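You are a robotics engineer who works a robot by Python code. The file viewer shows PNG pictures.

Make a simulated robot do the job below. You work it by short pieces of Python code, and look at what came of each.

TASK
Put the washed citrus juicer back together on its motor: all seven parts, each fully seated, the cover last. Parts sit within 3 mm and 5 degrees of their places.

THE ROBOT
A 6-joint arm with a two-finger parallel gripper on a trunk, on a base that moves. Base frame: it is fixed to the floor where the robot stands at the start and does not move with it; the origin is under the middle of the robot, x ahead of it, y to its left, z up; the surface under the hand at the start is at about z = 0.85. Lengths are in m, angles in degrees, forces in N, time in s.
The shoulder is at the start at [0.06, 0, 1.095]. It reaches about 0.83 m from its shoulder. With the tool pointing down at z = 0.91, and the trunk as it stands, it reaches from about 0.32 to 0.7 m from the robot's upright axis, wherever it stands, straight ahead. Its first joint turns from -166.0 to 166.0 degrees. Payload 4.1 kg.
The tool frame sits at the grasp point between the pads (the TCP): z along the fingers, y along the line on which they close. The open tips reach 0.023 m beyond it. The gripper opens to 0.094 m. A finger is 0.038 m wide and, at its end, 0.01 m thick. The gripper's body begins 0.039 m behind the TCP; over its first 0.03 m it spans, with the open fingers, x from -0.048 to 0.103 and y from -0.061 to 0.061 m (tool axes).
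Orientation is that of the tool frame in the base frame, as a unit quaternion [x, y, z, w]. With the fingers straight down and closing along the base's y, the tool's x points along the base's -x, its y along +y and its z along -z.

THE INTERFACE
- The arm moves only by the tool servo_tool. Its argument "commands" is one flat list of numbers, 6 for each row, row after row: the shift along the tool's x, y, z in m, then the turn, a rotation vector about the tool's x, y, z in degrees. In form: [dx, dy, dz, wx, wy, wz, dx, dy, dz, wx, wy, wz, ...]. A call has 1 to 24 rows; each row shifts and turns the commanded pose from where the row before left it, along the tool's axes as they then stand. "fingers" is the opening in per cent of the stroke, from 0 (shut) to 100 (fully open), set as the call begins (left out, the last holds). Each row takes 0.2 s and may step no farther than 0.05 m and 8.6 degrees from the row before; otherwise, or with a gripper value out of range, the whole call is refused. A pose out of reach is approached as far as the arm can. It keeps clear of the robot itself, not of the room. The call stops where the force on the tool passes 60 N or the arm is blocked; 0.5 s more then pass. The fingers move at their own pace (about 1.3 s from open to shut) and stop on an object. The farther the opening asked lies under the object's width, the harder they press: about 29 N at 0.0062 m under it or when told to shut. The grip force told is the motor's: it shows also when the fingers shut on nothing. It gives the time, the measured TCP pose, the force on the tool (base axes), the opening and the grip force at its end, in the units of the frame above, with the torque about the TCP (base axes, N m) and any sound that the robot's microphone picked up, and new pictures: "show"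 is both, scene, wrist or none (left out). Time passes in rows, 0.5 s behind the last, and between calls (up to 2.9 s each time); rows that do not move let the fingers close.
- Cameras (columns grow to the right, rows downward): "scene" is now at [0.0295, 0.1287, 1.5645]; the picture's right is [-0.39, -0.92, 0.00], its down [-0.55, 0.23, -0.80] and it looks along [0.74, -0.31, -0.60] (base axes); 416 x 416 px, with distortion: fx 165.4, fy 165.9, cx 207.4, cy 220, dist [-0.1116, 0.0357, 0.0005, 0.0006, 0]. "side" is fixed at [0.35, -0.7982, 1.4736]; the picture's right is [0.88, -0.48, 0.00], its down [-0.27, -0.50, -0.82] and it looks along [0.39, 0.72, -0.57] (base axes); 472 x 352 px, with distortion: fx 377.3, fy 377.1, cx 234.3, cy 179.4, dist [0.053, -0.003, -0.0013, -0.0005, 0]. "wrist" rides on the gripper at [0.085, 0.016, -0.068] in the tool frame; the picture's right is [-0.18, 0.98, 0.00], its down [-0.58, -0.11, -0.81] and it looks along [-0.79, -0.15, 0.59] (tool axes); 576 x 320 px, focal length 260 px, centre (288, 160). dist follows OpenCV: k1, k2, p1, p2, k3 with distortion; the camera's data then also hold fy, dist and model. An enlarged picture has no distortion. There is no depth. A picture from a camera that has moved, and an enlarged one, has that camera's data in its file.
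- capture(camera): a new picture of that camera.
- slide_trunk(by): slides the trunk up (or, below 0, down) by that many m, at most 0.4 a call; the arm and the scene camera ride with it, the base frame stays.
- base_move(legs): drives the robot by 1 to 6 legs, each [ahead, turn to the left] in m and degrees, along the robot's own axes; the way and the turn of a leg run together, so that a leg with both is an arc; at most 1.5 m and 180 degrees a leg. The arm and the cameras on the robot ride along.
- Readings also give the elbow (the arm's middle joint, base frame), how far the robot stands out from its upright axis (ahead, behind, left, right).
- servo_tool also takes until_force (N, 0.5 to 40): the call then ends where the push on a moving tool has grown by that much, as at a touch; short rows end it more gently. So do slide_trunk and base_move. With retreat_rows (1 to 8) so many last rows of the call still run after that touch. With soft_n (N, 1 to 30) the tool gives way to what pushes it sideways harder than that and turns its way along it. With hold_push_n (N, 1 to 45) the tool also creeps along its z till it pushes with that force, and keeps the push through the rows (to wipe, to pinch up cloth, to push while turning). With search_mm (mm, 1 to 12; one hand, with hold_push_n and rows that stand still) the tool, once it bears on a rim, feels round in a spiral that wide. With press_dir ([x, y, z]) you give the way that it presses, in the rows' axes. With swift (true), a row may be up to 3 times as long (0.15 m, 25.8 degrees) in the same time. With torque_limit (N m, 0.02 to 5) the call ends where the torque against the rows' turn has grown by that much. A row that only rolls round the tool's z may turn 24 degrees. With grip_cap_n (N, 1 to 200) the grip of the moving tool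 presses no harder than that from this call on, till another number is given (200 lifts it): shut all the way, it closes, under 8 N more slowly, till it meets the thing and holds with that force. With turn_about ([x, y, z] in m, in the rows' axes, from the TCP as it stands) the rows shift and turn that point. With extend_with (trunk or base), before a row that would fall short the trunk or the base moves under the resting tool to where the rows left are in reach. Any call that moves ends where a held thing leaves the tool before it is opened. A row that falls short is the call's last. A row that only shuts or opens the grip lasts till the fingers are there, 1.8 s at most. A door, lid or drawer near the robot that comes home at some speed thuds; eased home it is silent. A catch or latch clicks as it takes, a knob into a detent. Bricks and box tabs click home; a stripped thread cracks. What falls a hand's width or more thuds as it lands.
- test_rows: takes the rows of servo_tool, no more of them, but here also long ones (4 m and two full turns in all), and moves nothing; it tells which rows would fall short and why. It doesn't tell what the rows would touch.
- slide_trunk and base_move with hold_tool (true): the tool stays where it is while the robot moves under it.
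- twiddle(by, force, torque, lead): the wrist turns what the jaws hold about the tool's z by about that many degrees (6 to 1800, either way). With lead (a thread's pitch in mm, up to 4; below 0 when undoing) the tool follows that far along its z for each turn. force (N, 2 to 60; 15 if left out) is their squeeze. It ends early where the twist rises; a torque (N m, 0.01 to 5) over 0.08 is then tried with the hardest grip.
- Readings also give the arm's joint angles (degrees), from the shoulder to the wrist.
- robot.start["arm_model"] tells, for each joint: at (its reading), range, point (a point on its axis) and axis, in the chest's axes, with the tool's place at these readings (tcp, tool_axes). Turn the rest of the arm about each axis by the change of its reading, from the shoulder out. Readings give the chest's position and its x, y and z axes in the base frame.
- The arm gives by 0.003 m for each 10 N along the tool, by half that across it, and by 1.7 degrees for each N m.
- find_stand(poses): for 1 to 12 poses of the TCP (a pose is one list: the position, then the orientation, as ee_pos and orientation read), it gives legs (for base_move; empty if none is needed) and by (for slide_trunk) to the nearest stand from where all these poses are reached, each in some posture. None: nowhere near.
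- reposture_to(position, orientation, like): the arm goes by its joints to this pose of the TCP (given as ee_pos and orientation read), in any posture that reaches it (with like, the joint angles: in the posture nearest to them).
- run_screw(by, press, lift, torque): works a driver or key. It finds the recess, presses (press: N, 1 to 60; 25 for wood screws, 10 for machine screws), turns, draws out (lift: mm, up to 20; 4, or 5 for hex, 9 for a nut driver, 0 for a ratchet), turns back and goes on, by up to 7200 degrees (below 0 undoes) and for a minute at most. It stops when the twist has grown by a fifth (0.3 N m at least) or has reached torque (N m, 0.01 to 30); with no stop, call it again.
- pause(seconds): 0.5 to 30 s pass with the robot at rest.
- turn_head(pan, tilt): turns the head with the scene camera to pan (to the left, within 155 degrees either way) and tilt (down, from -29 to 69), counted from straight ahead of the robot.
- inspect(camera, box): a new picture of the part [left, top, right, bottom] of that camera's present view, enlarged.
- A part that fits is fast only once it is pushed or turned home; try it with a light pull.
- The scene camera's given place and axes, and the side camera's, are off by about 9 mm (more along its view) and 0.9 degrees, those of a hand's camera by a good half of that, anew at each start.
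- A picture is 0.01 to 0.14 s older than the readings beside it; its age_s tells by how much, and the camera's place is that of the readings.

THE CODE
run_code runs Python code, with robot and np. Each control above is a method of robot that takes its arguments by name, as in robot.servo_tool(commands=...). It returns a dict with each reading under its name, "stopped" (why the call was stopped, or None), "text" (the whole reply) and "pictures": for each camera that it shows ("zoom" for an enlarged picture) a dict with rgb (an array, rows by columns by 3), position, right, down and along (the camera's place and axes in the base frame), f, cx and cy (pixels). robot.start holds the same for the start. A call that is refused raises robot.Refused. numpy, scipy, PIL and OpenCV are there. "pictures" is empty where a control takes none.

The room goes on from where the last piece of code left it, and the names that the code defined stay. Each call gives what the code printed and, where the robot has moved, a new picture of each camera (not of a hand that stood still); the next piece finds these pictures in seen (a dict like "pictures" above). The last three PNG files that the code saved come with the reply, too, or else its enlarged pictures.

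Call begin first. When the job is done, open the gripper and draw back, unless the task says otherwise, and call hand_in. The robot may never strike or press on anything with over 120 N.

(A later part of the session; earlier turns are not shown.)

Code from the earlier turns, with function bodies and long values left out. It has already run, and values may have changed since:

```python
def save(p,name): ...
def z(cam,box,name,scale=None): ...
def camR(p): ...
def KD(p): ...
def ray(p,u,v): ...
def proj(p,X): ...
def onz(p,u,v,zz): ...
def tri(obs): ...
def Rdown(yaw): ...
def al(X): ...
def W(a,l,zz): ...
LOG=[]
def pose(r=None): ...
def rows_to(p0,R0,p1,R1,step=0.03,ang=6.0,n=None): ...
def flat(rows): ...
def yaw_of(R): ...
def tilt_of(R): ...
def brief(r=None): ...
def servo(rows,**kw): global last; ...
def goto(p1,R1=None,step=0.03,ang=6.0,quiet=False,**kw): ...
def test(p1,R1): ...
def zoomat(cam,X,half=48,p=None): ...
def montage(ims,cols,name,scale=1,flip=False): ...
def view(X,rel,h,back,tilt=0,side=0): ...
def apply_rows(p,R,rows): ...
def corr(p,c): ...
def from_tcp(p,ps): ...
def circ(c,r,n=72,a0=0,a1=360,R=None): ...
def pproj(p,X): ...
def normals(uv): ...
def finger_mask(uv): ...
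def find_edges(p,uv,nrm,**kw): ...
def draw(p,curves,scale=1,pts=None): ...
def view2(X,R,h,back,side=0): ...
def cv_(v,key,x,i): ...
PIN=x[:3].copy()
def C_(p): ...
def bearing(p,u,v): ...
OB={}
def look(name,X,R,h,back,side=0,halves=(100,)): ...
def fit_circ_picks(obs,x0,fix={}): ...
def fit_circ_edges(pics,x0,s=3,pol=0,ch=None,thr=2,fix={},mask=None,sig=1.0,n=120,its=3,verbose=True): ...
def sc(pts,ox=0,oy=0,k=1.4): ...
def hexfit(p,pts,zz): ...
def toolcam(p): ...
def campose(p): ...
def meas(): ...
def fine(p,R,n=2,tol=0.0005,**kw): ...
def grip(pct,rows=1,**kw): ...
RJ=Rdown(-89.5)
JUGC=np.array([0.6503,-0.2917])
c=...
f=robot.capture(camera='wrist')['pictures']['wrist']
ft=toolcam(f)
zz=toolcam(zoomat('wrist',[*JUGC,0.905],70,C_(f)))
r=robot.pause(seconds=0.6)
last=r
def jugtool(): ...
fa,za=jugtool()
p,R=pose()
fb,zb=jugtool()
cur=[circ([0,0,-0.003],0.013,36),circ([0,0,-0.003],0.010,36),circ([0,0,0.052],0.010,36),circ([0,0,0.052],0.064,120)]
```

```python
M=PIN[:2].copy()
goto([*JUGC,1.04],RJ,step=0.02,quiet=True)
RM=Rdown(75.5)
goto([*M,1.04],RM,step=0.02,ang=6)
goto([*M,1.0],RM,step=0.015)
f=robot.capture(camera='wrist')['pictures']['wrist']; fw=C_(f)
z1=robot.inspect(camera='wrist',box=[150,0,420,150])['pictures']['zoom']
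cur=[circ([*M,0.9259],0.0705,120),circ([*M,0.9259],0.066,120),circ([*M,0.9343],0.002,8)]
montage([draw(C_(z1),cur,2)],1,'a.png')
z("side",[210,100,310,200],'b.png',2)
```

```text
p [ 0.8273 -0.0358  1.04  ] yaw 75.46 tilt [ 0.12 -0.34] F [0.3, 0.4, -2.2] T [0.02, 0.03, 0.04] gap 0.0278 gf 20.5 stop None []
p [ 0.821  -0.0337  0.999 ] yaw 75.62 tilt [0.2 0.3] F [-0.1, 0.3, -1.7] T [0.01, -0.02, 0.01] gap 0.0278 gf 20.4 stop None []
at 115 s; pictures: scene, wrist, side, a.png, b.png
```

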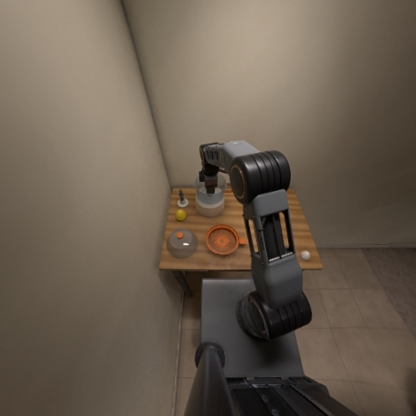

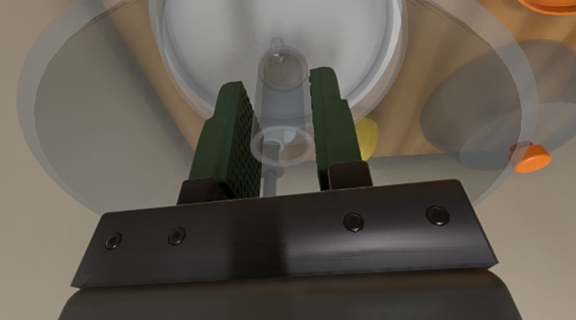

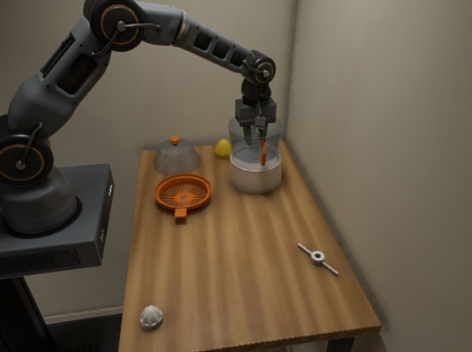

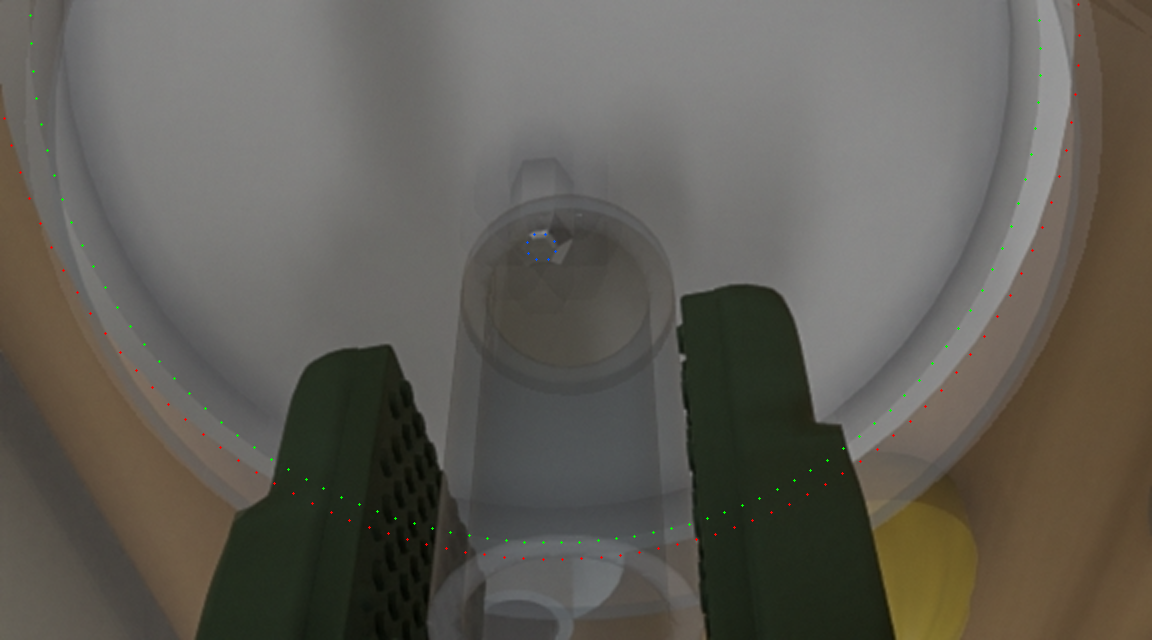

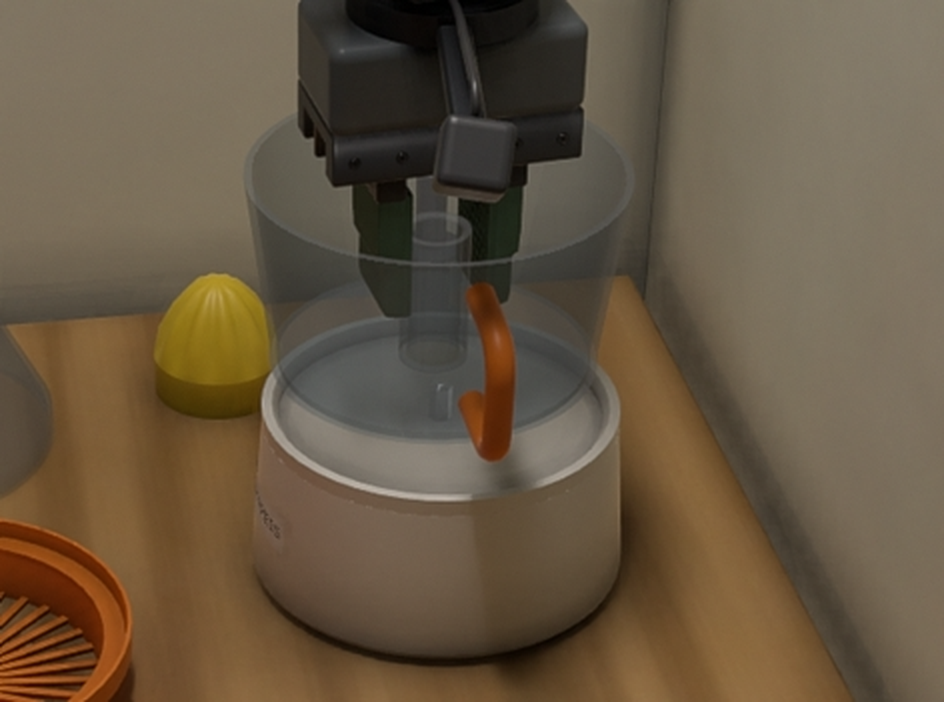

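```python
p,R=np.array([0.5292,-0.306,1.1482]),Rdown(-19.58)
for k,(rows,kw,rr) in enumerate(LOG):
    p,R=apply_rows(p,R,rows)
    pm,Rm=pose(rr)
    if k>12 and np.abs(rows).sum()>0: print(k,len(rows),np.round(al(pm-p)*1000,1),np.round(np.degrees((Rm*R.inv()).as_rotvec()),2),rr['chest position'][2],rr['joint angles'])
```

```text
13 4 [-0.3 -0.7  0.5] [-0.   -0.09 -0.19] 1.0946 [-1.0, 32.3, 0.0, 85.4, 22.3, 63.6, -99.4]
15 16 [0.2 0.1 2. ] [-0.04 -0.43  0.24] 1.0946 [-26.1, 11.2, 0.0, 120.1, -23.4, 27.5, 44.6]
17 6 [ 0.4 -0.5  2.3] [ 0.23 -0.04  0.28] 1.0946 [-3.7, 22.5, 0.0, 99.7, 29.2, 60.0, -11.6]
19 6 [-0.3 -1.1  0.9] [-0.36  0.05 -0.2 ] 1.0946 [-17.4, 37.8, 0.0, 73.4, 5.1, 86.0, 16.7]
21 5 [-0.8 -3.5  0.1] [-0.25 -0.09 -0.08] 1.0946 [-8.3, 11.5, 0.0, 101.3, 0.1, 67.2, 8.1]
22 9 [-4.2  1.4 -0.2] [-0.05 -0.24 -0.03] 1.0946 [29.7, -3.1, 0.0, 124.9, 0.2, 58.3, -30.0]
24 12 [-3.9 -0.  -2.5] [-0.17 -0.33 -0.04] 1.0946 [10.0, 3.8, 0.0, 117.3, 0.2, 58.9, 59.7]
26 22 [-0.1  0.5 -1.4] [ 0.13 -0.03  0.01] 1.0946 [36.8, 15.0, 0.0, 102.3, -0.2, 63.0, -96.8]
28 12 [-1.4 -0.1 -1.2] [ 0.02 -0.   -0.15] 1.0946 [17.0, 39.3, 0.0, 79.4, -0.1, 61.2, -6.9]
30 10 [ 0.1  0.4 -0.6] [-0.01  0.53 -0.22] 1.0946 [11.2, 47.0, 0.0, 66.0, -0.3, 67.4, 59.1]
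32 7 [-2.4 -0.1  1.1] [ 0.07 -0.03 -0.15] 1.0946 [22.8, 15.2, 0.0, 107.1, 0.2, 57.7, 47.1]
33 7 [-0.8 -0.2  2.8] [ 0.07 -0.2  -0.08] 1.0946 [43.1, 1.5, 0.0, 136.8, 0.2, 41.7, 26.7]
35 10 [-1.2 -1.4 -1.8] [ 0.18 -0.06 -0.39] 1.0946 [37.7, 10.1, 0.0, 127.2, 0.2, 42.6, 92.2]
37 12 [0.3 0.7 0.2] [-0.11 -0.2  -0.01] 1.0946 [14.4, -3.3, 0.0, 125.7, -0.3, 57.4, 45.7]
38 9 [-0.4 -3.7 -1. ] [0.15 0.17 0.01] 1.0946 [-35.4, -3.8, 0.0, 131.5, 0.4, 52.5, 85.1]
40 12 [0.5 0.  1.9] [0.31 0.2  0.31] 1.0946 [-18.5, -18.1, 0.0, 144.1, -0.2, 53.9, -1.7]
42 14 [-1.1 -2.4  0.3] [0.6  0.25 0.04] 1.0946 [-0.2, 0.7, 0.0, 126.7, 0.5, 52.8, -100.0]
44 7 [-1.9 -1.7  2. ] [ 0.18  0.04 -0.27] 1.0946 [-29.8, 5.9, 0.0, 117.1, -0.3, 57.0, -69.8]
46 12 [ 0.1 -1.2  1.6] [ 0.21 -0.03 -0.17] 1.0946 [-46.3, -0.8, 0.0, 125.4, -0.3, 55.4, 16.5]
48 6 [ 0.4 -1.4  3.7] [ 0.44 -0.01 -0.  ] 1.0946 [-35.2, 24.1, 0.0, 97.8, 0.4, 58.2, 4.9]
50 3 [-0.7  0.7  1.8] [ 0.32  0.09 -0.06] 1.0946 [-30.1, 36.4, 0.0, 77.8, -0.1, 66.1, 0.1]
52 11 [-0.1 -0.4  1.5] [ 0.03 -0.18 -0.19] 1.0946 [-26.5, 31.4, 0.0, 86.5, -0.1, 62.0, -68.4]
54 4 [-1.3  0.7  1. ] [ 0.07  0.15 -0.07] 1.0946 [-23.0, 49.3, 0.0, 55.2, -0.1, 75.7, -72.3]
56 10 [-1.3 -0.6 -0.8] [ 0.34 -0.25 -0.2 ] 1.0946 [-15.5, 26.6, 0.0, 87.1, 0.5, 66.3, -24.5]
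57 19 [-1.3 -1.9 -0.7] [ 0.34 -0.09 -0.38] 1.0946 [23.2, 19.1, 0.0, 106.9, -0.2, 54.1, 47.1]
58 3 [-2.5 -3.5 -0.5] [ 0.25  0.32 -0.55] 1.0947 [23.4, 25.8, 0.0, 110.3, -0.4, 44.0, 46.9]
59 2 [-2.5 -2.  -0.4] [ 0.12  0.63 -0.5 ] 1.0946 [23.1, 26.0, 0.0, 110.2, -0.4, 43.9, 47.2]
60 2 [-3.5 -0.7 -0.3] [ 0.4   0.15 -0.22] 1.0946 [23.5, 25.9, 0.0, 110.3, 0.6, 43.7, 45.6]
61 2 [-2.9  0.9  0.2] [ 0.08 -0.01 -0.23] 1.0946 [23.0, 21.9, 0.0, 109.3, -0.1, 48.4, 47.0]
62 3 [-3.3 -0.4  2.1] [-0.    0.23 -0.33] 1.0946 [15.3, 25.0, 0.0, 105.2, -0.4, 49.9, 55.0]
64 2 [-1.4 -0.1  1.3] [ 0.32  0.23 -0.5 ] 1.0946 [17.3, 31.0, 0.0, 103.0, 0.4, 46.3, 52.4]
65 4 [-0.6 -1.1  1.5] [ 0.4   0.32 -0.35] 1.0946 [17.5, 37.7, 0.0, 103.8, 0.1, 38.5, 52.2]
67 4 [-1.   0.   0.1] [ 0.4   0.32 -0.35] 1.0946 [17.3, 33.8, 0.0, 104.2, 0.0, 42.1, 52.4]
69 6 [-0.5 -0.2  1. ] [ 0.48  0.4  -0.2 ] 1.0946 [17.3, 22.6, 0.0, 100.1, 0.0, 57.3, 52.4]
70 24 [-0.6  0.1  1.4] [ 0.18  0.48 -0.2 ] 1.0946 [-13.6, 33.0, 0.0, 83.9, -0.2, 63.1, -57.9]
71 4 [ 2.  -0.5  2. ] [ 0.14  0.28 -0.25] 1.0946 [-17.8, 37.3, 0.0, 76.8, -0.3, 65.8, -77.2]
72 3 [-3.4 -0.7  1. ] [ 0.44  0.08 -0.13] 1.0946 [-17.7, 39.3, 0.0, 80.7, 0.3, 59.8, -77.5]
at 115 s; pictures: none, as the robot has not moved
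```

```python
def rel(dw,dR=None,n=None,step=0.01,**kw):
    """world-frame shift of the commanded pose"""
    p,R=pose(); R1=R if dR is None else dR*R
    return servo(rows_to(p,R,p+np.array(dw,float),R1,step=step,n=n),**kw)
def shift_down(dw,up=0.012,dR=None,**kw):
    p,R=pose(); R1=R if dR is None else dR*R
    dw=np.array(dw,float); mid=p+np.array([dw[0],dw[1],max(dw[2],0)+up]); end=p+dw
    return servo(rows_to(p,R,mid,R1,step=0.015)+[[0]*6]+rows_to(mid,R1,end,R1,step=0.008)+[[0]*6],**kw)
def settle(pt,Rt,n=3,tol=0.0006,up=0.012,**kw):
    pt=np.array(pt,float)
    for i in range(n+1):
        pm,Rm,f=meas(); e=pt-pm; dR=Rt*Rm.inv(); ea=np.degrees(dR.as_rotvec())
        print(' settle err al',np.round(-al(e)*1000,1),'deg',np.round(-ea,2))
        if i==n or (np.linalg.norm(e[:2])<tol and abs(e[2])<0.0015 and np.linalg.norm(ea)<0.6): break
        shift_down(e,up,dR if np.linalg.norm(ea)>0.4 else None,**kw)
    return f
f=settle([*M,0.985],RM)
z1=robot.inspect(camera='wrist',box=[140,0,430,160])['pictures']['zoom']
cur=[circ([*M,0.9259],0.0705,120),circ([*M,0.9259],0.066,120),circ([*M,0.9343],0.002,8)]
montage([draw(C_(z1),cur,2)],1,'a.png')
z("side",[215,130,295,190],'b.png',2); brief()
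```

```text
settle err al [-4.3 -0.7 14.2] deg [ 0.18 -0.2   0.02]
 settle err al [1.8 1.  1.1] deg [ 0.15 -0.23 -0.03]
 settle err al [ 0.9  0.4 -0. ] deg [ 0.22 -0.24  0.01]
 settle err al [ 0.6 -0.2  0.5] deg [ 0.22 -0.24  0.01]
p [ 0.8261 -0.0361  0.9847] yaw 75.62 tilt [0.2 0.3] F [0.6, 0.1, -1.9] T [0.05, -0.01, 0.0] gap 0.0278 gf 20.3 stop None []
at 119 s; pictures: scene, wrist, side, a.png, b.png
```

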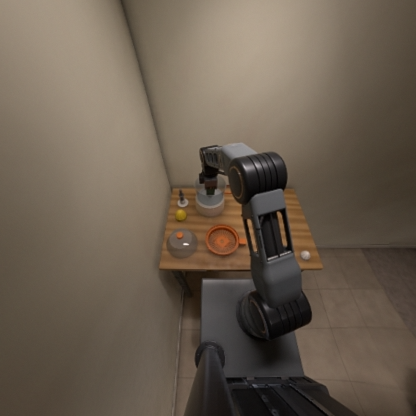

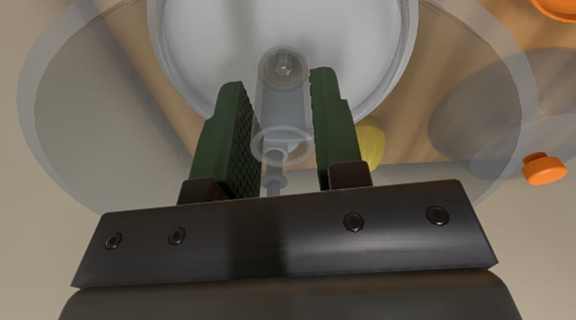

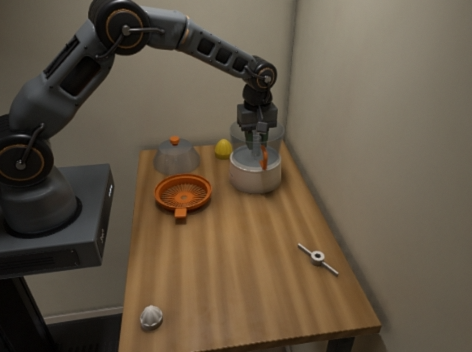

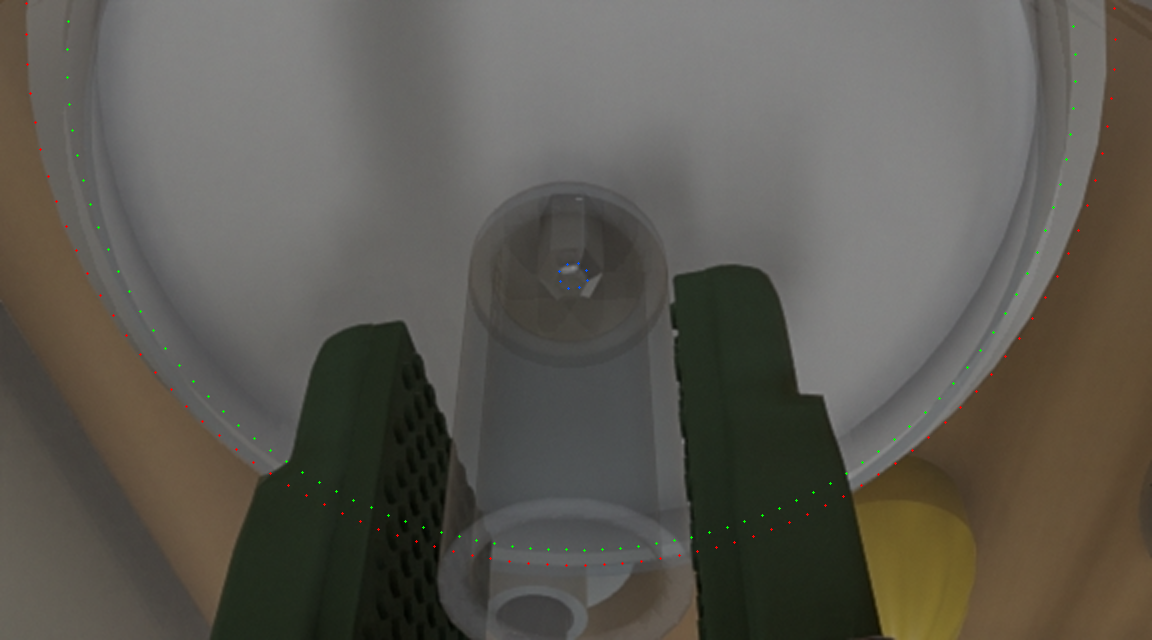

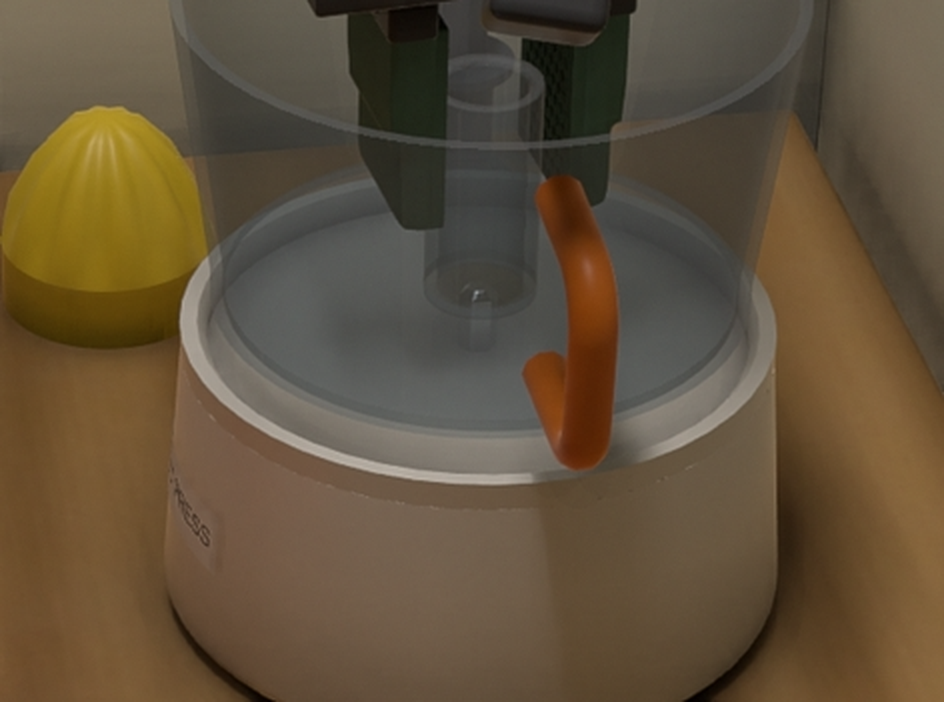

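```python
servo([[0,0,0.002,0,0,0]]*10,until_force=4); brief(); print(last['text'].split('clock')[0])
servo([[0]*6]*3); print(last['mean force']); brief()
z("side",[215,130,295,190],'b.png',2)
```

```text
p [ 0.8258 -0.0349  0.9734] yaw 75.62 tilt [0.2 0.3] F [0.5, 0.6, -0.6] T [0.0, -0.02, 0.02] gap 0.0278 gf 20.6 stop stopped in row 7: the force on the tool changed by as much as was asked; the commanded pose now lies on the row's line, as far along as the tool got []

[-0.05, -0.1, -1.12]
p [ 0.8258 -0.035   0.9736] yaw 75.46 tilt [0.27 0.21] F [0.6, -1.0, -0.5] T [-0.02, 0.02, -0.02] gap 0.0278 gf 20.5 stop None []
at 122 s; pictures: scene, wrist, side, b.png
```

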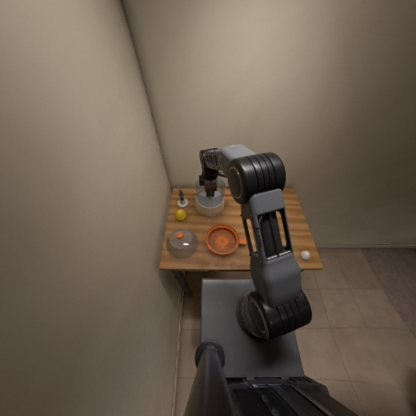

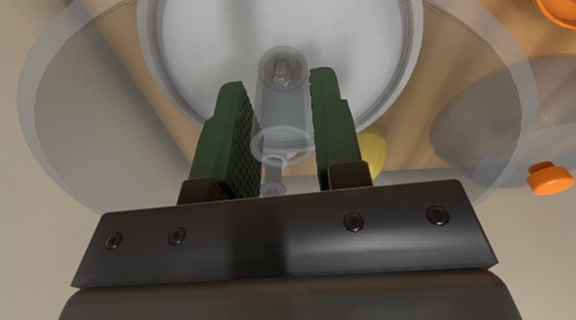

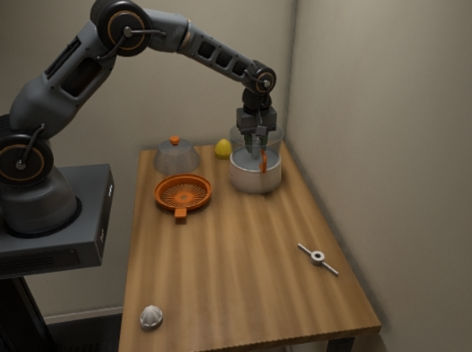

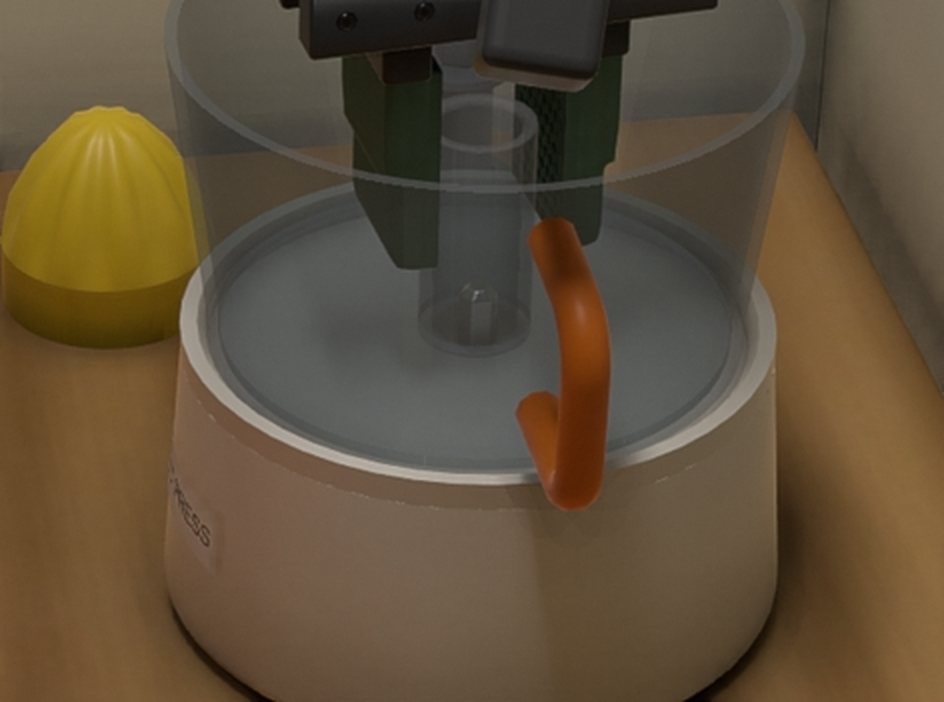

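```python
def mf(n=3):
    servo([[0]*6]*n); p,R=pose(); F=np.array(last['mean force']); 
    print('  al',np.round(al(p)*1000,1),'yaw %.1f'%yaw_of(R),'F(a,l,z)',np.round(al(F),1),'T(a,l,z)',np.round(al(last['torque']),2),'gap',last['finger_gap'],extra(last))
    return F
KN=('clock','ee_pos','orientation','ft_force','torque','finger_gap','gripper_force','joint angles','elbow','trunk travel left (down, up)','robot x, y, heading','stands out','chest position','chest axes','head pan, tilt','mean force',"joints allow a turn about the tool's z of")
def extra(r): return [l for l in r['text'].split('\n') if l.split(':')[0] not in KN and l.strip()]
print('target',al([*M,0.97])*1000)
for i in range(7):
    rel([0,0,-0.001],n=1); e=extra(last); 
    if e: print(e)
    F=mf()
    if F[2]>6 or np.linalg.norm(F[:2])>5: break
z("side",[215,130,295,190],'b.png',2)
```

```text
target [790.3595 242.4963 970.    ]
  al [789.8 241.9 973.8] yaw 75.5 F(a,l,z) [ 0.6  1.  -0.3] T(a,l,z) [ 0.    0.02 -0.02] gap 0.0278 []
  al [789.8 241.7 972.9] yaw 75.5 F(a,l,z) [ 0.4  1.1 -1.7] T(a,l,z) [ 0.07 -0.04 -0.04] gap 0.0278 []
  al [789.7 241.1 971.7] yaw 75.5 F(a,l,z) [ 0.2  0.1 -1.3] T(a,l,z) [-0.02  0.   -0.01] gap 0.0278 []
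  al [789.2 242.6 971.5] yaw 75.5 F(a,l,z) [ 1.2  0.7 -1.2] T(a,l,z) [0.05 0.01 0.02] gap 0.0278 []
  al [789.2 242.6 969.9] yaw 75.4 F(a,l,z) [0.5 0.3 0.6] T(a,l,z) [-0.11  0.02 -0.02] gap 0.0278 []
  al [789.2 242.6 969.9] yaw 75.4 F(a,l,z) [0.6 0.6 0.6] T(a,l,z) [-0.09  0.01  0.03] gap 0.0278 []
  al [789.3 242.6 969.7] yaw 75.3 F(a,l,z) [0.8 2.2 4.1] T(a,l,z) [-0.14  0.09 -0.06] gap 0.0278 []
at 130 s; pictures: scene, wrist, side, b.png
```

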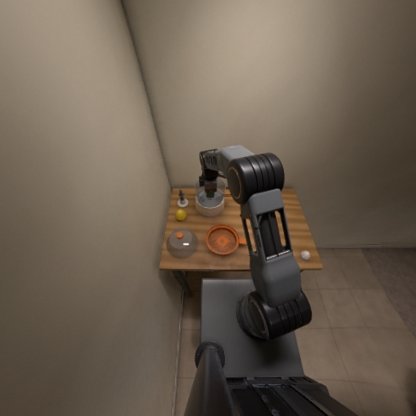

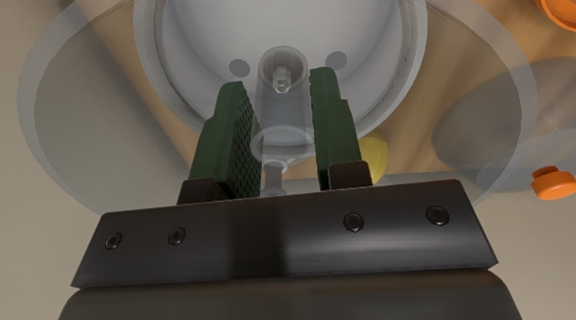

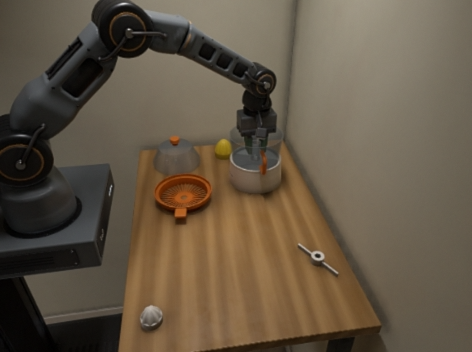

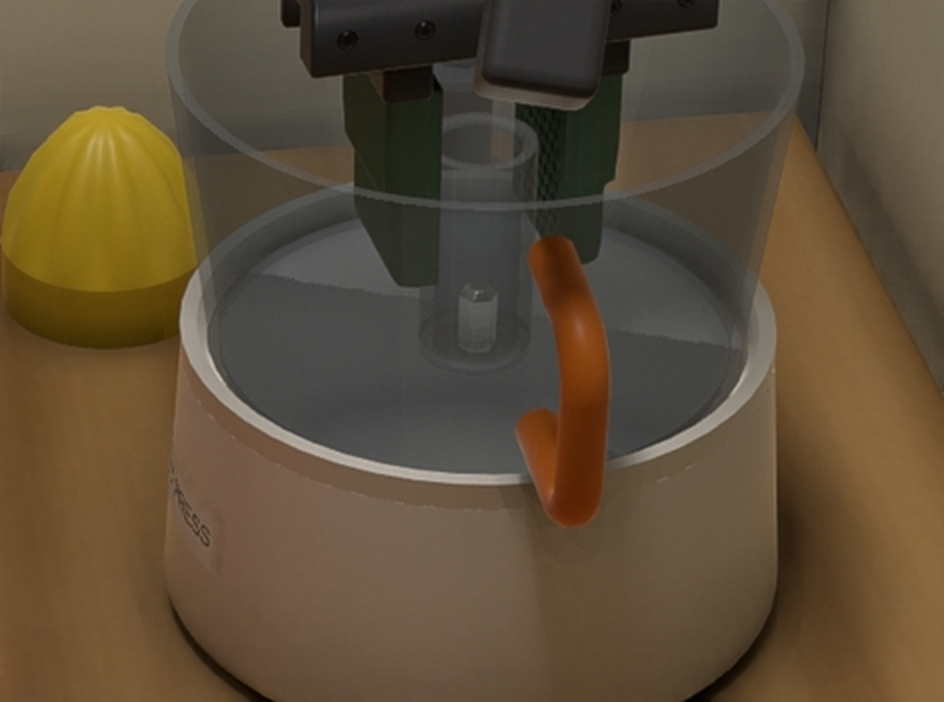

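```python
rel([0,0,0.0007],n=1); mf()
grip(50,rows=2)
rel([0,0,0.09],step=0.015); brief()
look('m1',[*M,0.97],RM,0.15,0.085,halves=(140,48))
f,za,zb=OB['m1'][-1]
montage([draw(za,[circ([*M,0.998],0.0726,90),circ([*M,0.9259],0.0705,90)],1.5),draw(zb,[circ([*M,0.973],0.0134,36)],1.5)],2,'a.png')
z("side",[210,115,300,195],'b.png',2)
```

```text
al [789.3 242.5 969.8] yaw 75.3 F(a,l,z) [0.2 2.7 2.6] T(a,l,z) [-0.08  0.08 -0.08] gap 0.0278 []
p [ 0.8251 -0.0348  0.9699] yaw 75.30 tilt [0.09 0.07] F [0.3, 0.2, -0.6] T [0.01, -0.01, -0.05] gap 0.0468 gf 0.0 stop None []
p [ 0.8251 -0.0382  1.0605] yaw 75.30 tilt [0.18 0.14] F [-0.5, 0.1, -0.7] T [-0.02, -0.01, 0.0] gap 0.0468 gf 0.0 stop None []
p [ 0.8055 -0.1167  1.1172] yaw 75.78 tilt [0.27 0.21] F [0.2, 0.4, 0.5] T [0.03, 0.0, -0.01] gap 0.0468 gf 0.0 stop None []
at 136 s; pictures: scene, wrist, side, a.png, b.png
```

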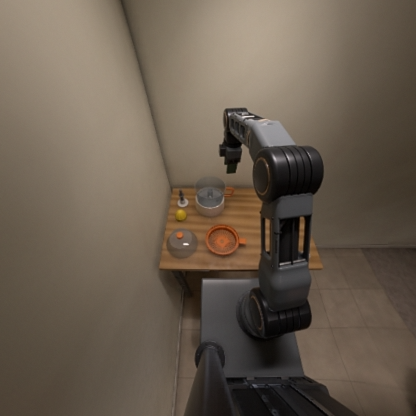

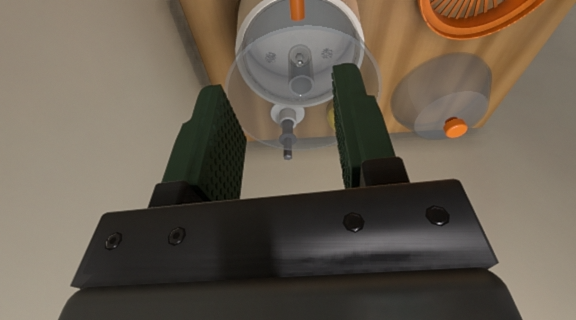

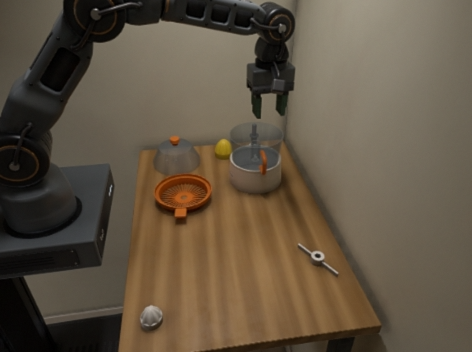

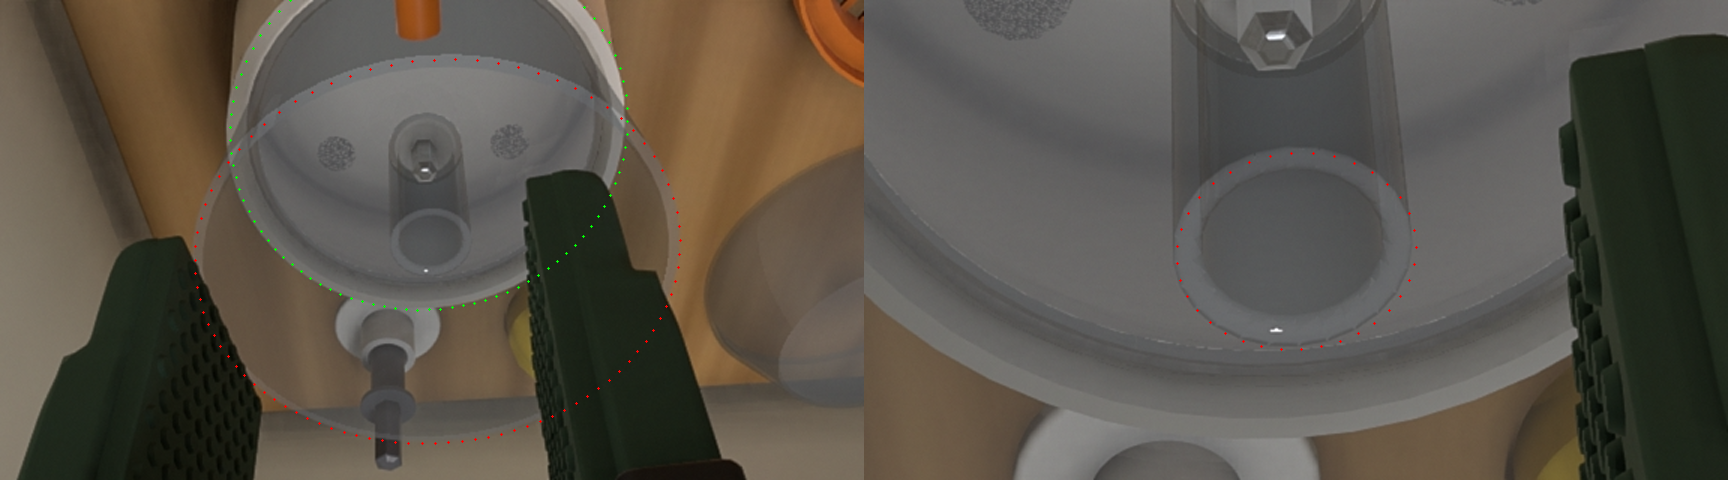

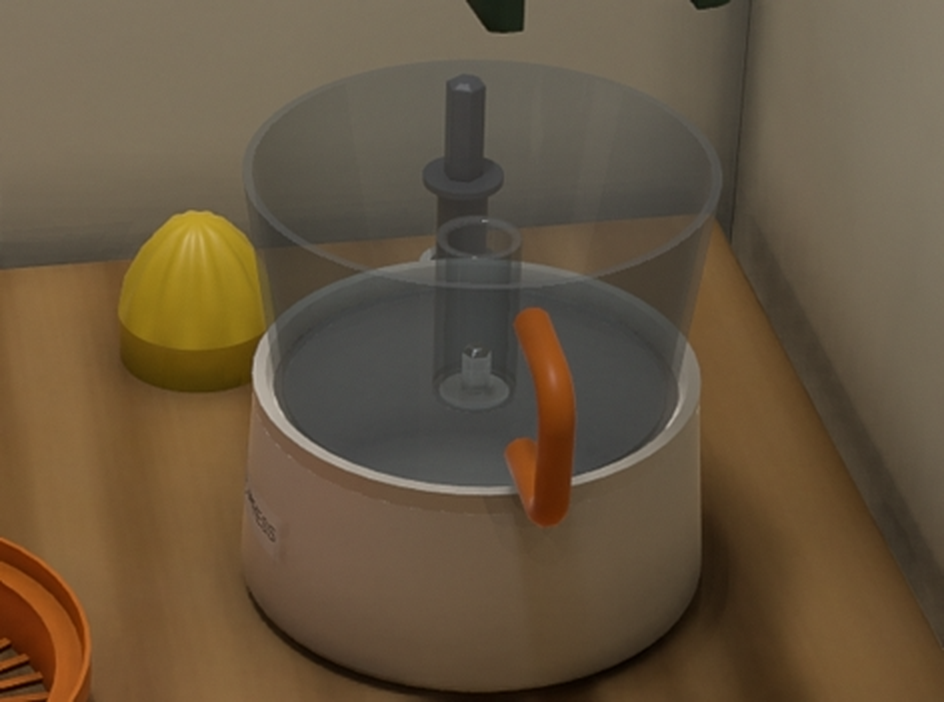

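```python
SPC=np.array([0.9002,0.0951]); RS=Rdown(15.7)
goto([0.84,0.02,1.10],RS,fingers=36,quiet=True)
goto([*SPC,1.03]+RS.apply([0.02,0,0]),RS,step=0.02)
servo([[0]*6]*2)
f=C_(robot.capture(camera='wrist')['pictures']['wrist'])
zz=C_(zoomat('wrist',[*SPC,0.935],64,f))
def hexa(c,Rr,ang,n=5):
    t=np.radians(ang+60*np.arange(7)); P=np.c_[Rr*np.cos(t),Rr*np.sin(t),0*t]+np.array(c)
    return np.concatenate([np.linspace(P[i],P[i+1],n,endpoint=False) for i in range(6)])
montage([draw(zz,[hexa([*SPC,0.9507],0.007,15.7),circ([*SPC,0.9155],0.0143,36)],2)],1,'a.png')
z("scene",[150,130,250,230],'b.png',2)
```

```text
p [0.8802 0.0877 1.0318] yaw 15.51 tilt [0. 0.] F [0.0, 1.0, 0.5] T [0.0, 0.0, -0.01] gap 0.0339 gf 0.0 stop None []
at 141 s; pictures: scene, wrist, side, a.png, b.png
```

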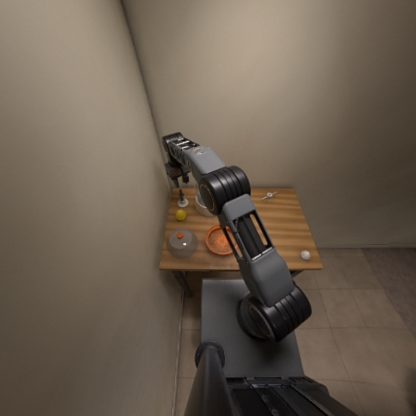

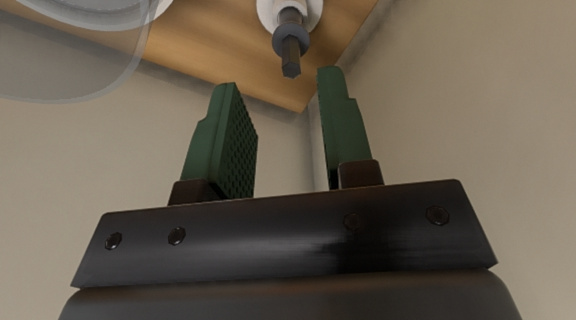

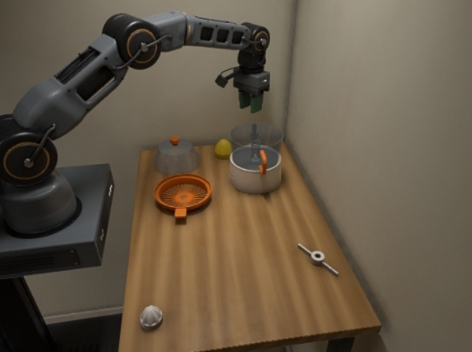

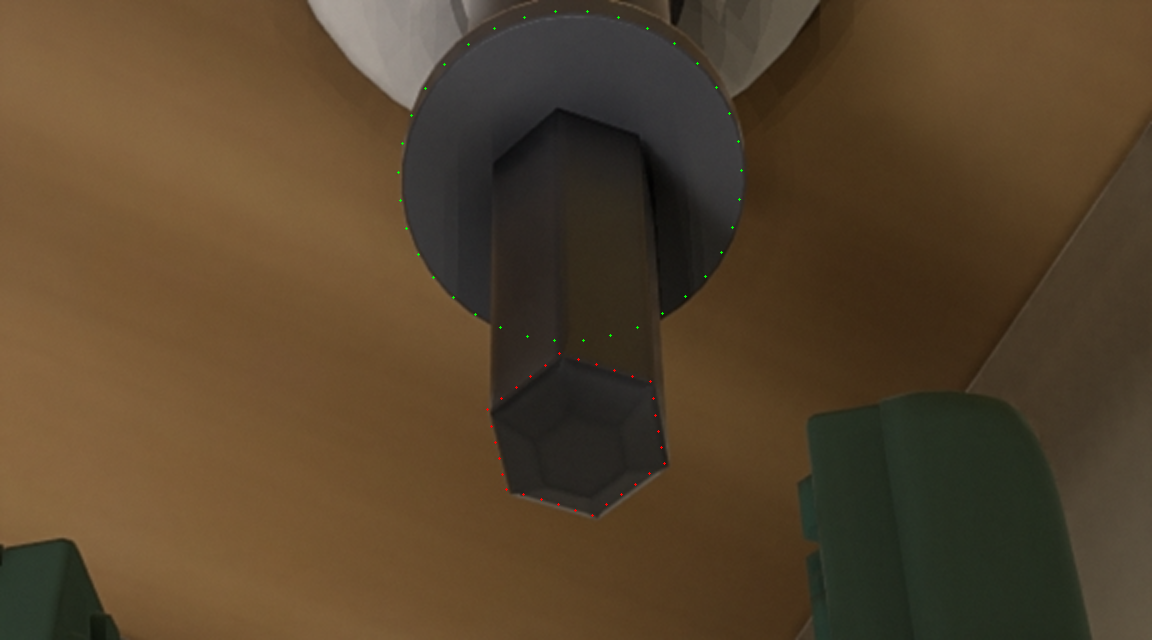

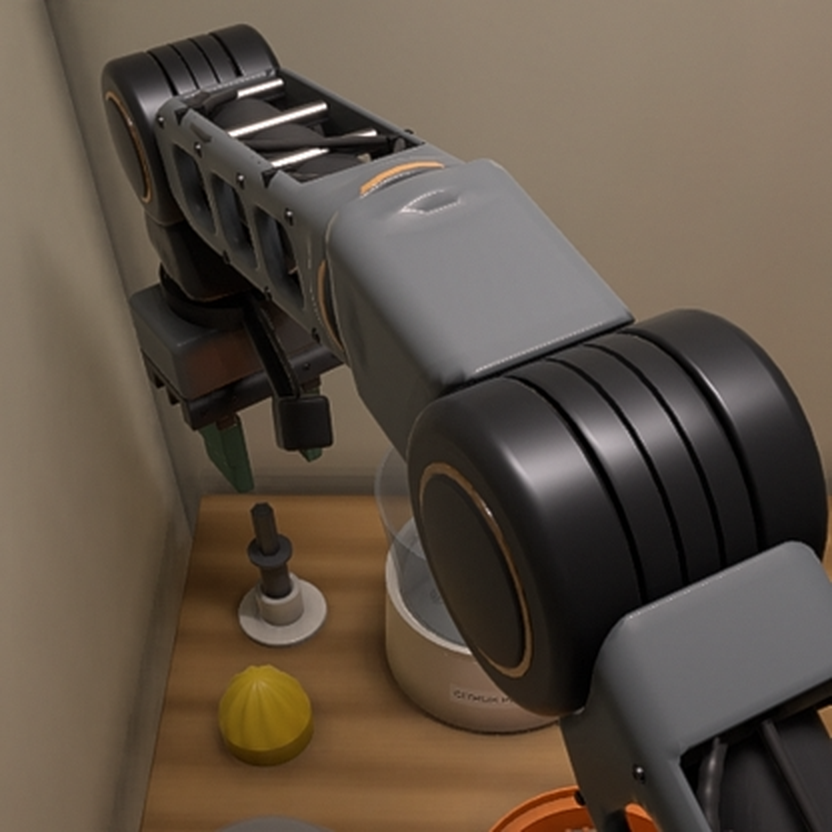

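```python
goto([*SPC,1.02],RS,step=0.01,until_force=5)
goto([*SPC,0.99],RS,step=0.01,until_force=5)
f=settle([*SPC,0.985],RS,n=2)
zz=C_(zoomat('wrist',[*SPC,0.94],64,C_(f)))
rel([0,0,-0.040],step=0.008,until_force=4); brief()
z1=toolcam(robot.inspect(camera='wrist',box=[200,60,360,180])['pictures']['zoom'])
h=pose()[0][2]
montage([draw(zz,[hexa([*SPC,0.9507],0.007,15.7),circ([*SPC,0.9155],0.0143,36)],1.5),draw(z1,[hexa([0,0,h-0.9507],0.007,0),circ([0,0,h-0.9155],0.0143,36)],1.5)],2,'a.png')
z("scene",[150,130,250,230],'b.png',2)
```

```text
p [0.8991 0.0957 1.018 ] yaw 16.10 tilt [-0.02  0.11] F [0.1, 0.1, -0.3] T [0.03, 0.01, 0.01] gap 0.0339 gf 0.0 stop None []
p [0.9024 0.0957 0.992 ] yaw 15.51 tilt [-0.02  0.11] F [-0.7, 0.3, -0.1] T [0.0, 0.0, 0.02] gap 0.0339 gf 0.0 stop None []
 settle err al [0.8 0.4 7. ] deg [ 0.09 -0.07 -0.18]
 settle err al [ 0.8  0.6 -1.8] deg [ 0.07  0.04 -0.09]
 settle err al [-0.9 -0.4  2.2] deg [ 0.09 -0.07 -0.15]
p [0.8983 0.0953 0.9446] yaw 15.51 tilt [-0.02  0.11] F [-0.6, 0.7, -0.2] T [-0.02, 0.0, 0.01] gap 0.0339 gf 0.1 stop None []
at 148 s; pictures: scene, wrist, side, a.png, b.png
```

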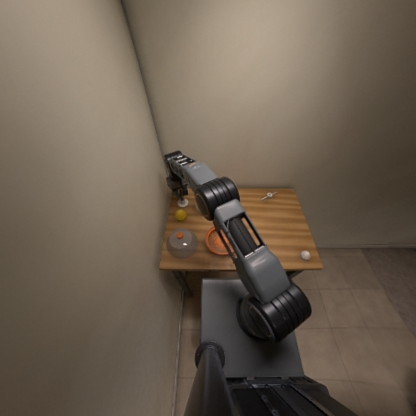

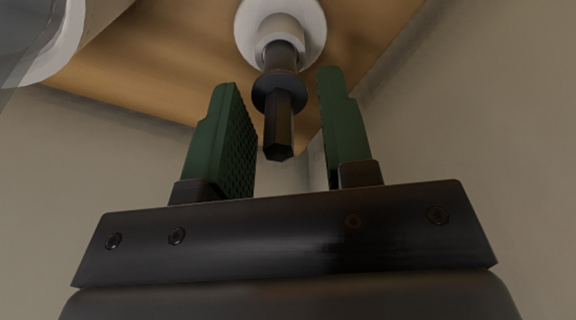

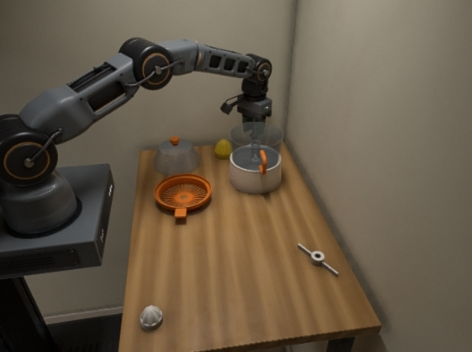

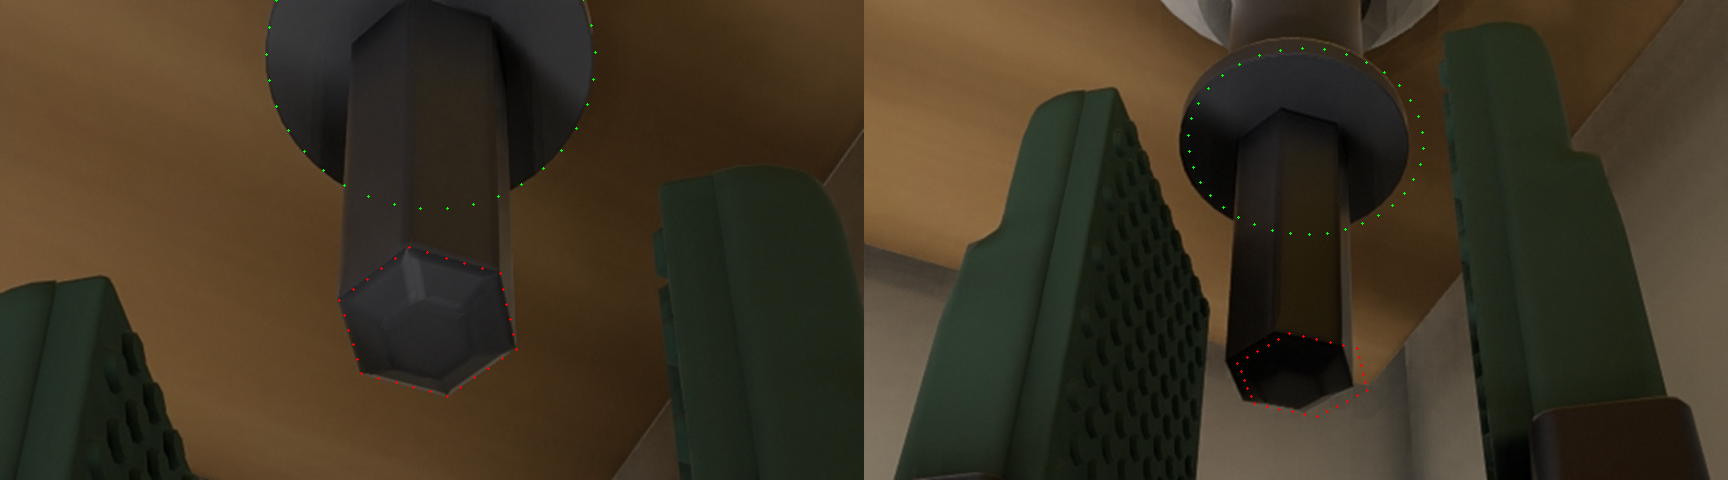

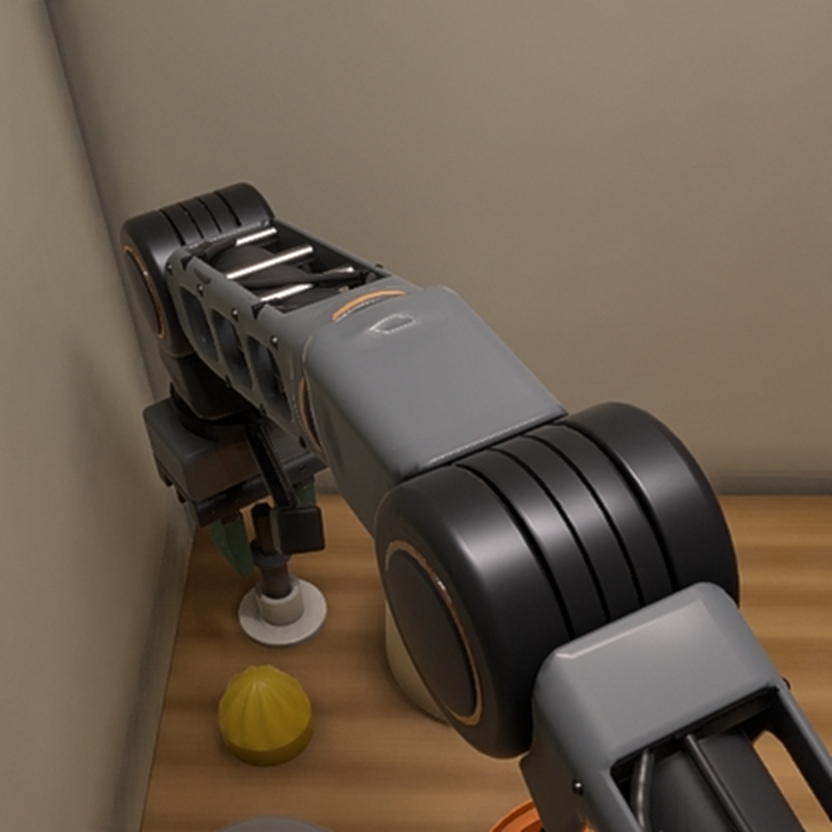

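```python
servo([[0,-0.0016,0,0,0,0],[0]*6]); brief()
grip(0,rows=1,grip_cap_n=25); mf()
for i in range(4):
    rel([0,0,0.005],n=1); mf(2)
z1=toolcam(robot.inspect(camera='wrist',box=[180,0,380,180])['pictures']['zoom'])
montage([draw(z1,[hexa([0,0,h-0.9507],0.007,0),circ([0,0,h-0.9155],0.0143,36)],2)],1,'a.png')
z("scene",[160,170,210,220],'b.png',2)
```

```text
p [0.8989 0.0935 0.9474] yaw 15.51 tilt [-0.02  0.11] F [0.2, 0.4, 0.2] T [-0.04, 0.03, -0.01] gap 0.0339 gf 0.1 stop None []
p [0.8991 0.0939 0.9472] yaw 15.51 tilt [-0.02  0.11] F [-0.7, -0.2, -0.2] T [0.02, 0.02, 0.0] gap 0.0122 gf 22.5 stop None []
  al [816.2 388.6 947.2] yaw 15.5 F(a,l,z) [-0.2 -0.4  0.4] T(a,l,z) [-0.02  0.   -0.01] gap 0.0114 []
  al [817.2 389.3 951.1] yaw 15.5 F(a,l,z) [-0.   0.1 -0.4] T(a,l,z) [ 0.01 -0.01 -0.01] gap 0.0114 []
  al [817.  388.8 955. ] yaw 15.5 F(a,l,z) [0.4 0.  0.1] T(a,l,z) [-0.02  0.   -0.03] gap 0.0114 []
  al [817.  388.3 961.7] yaw 15.5 F(a,l,z) [-0.  -0.1 -0.4] T(a,l,z) [-0.04 -0.    0.06] gap 0.0114 []
  al [817.2 388.2 965.7] yaw 15.5 F(a,l,z) [ 0.3 -0.1 -0.3] T(a,l,z) [-0.   -0.02 -0.02] gap 0.0114 []
at 155 s; pictures: scene, wrist, side, a.png, b.png
```

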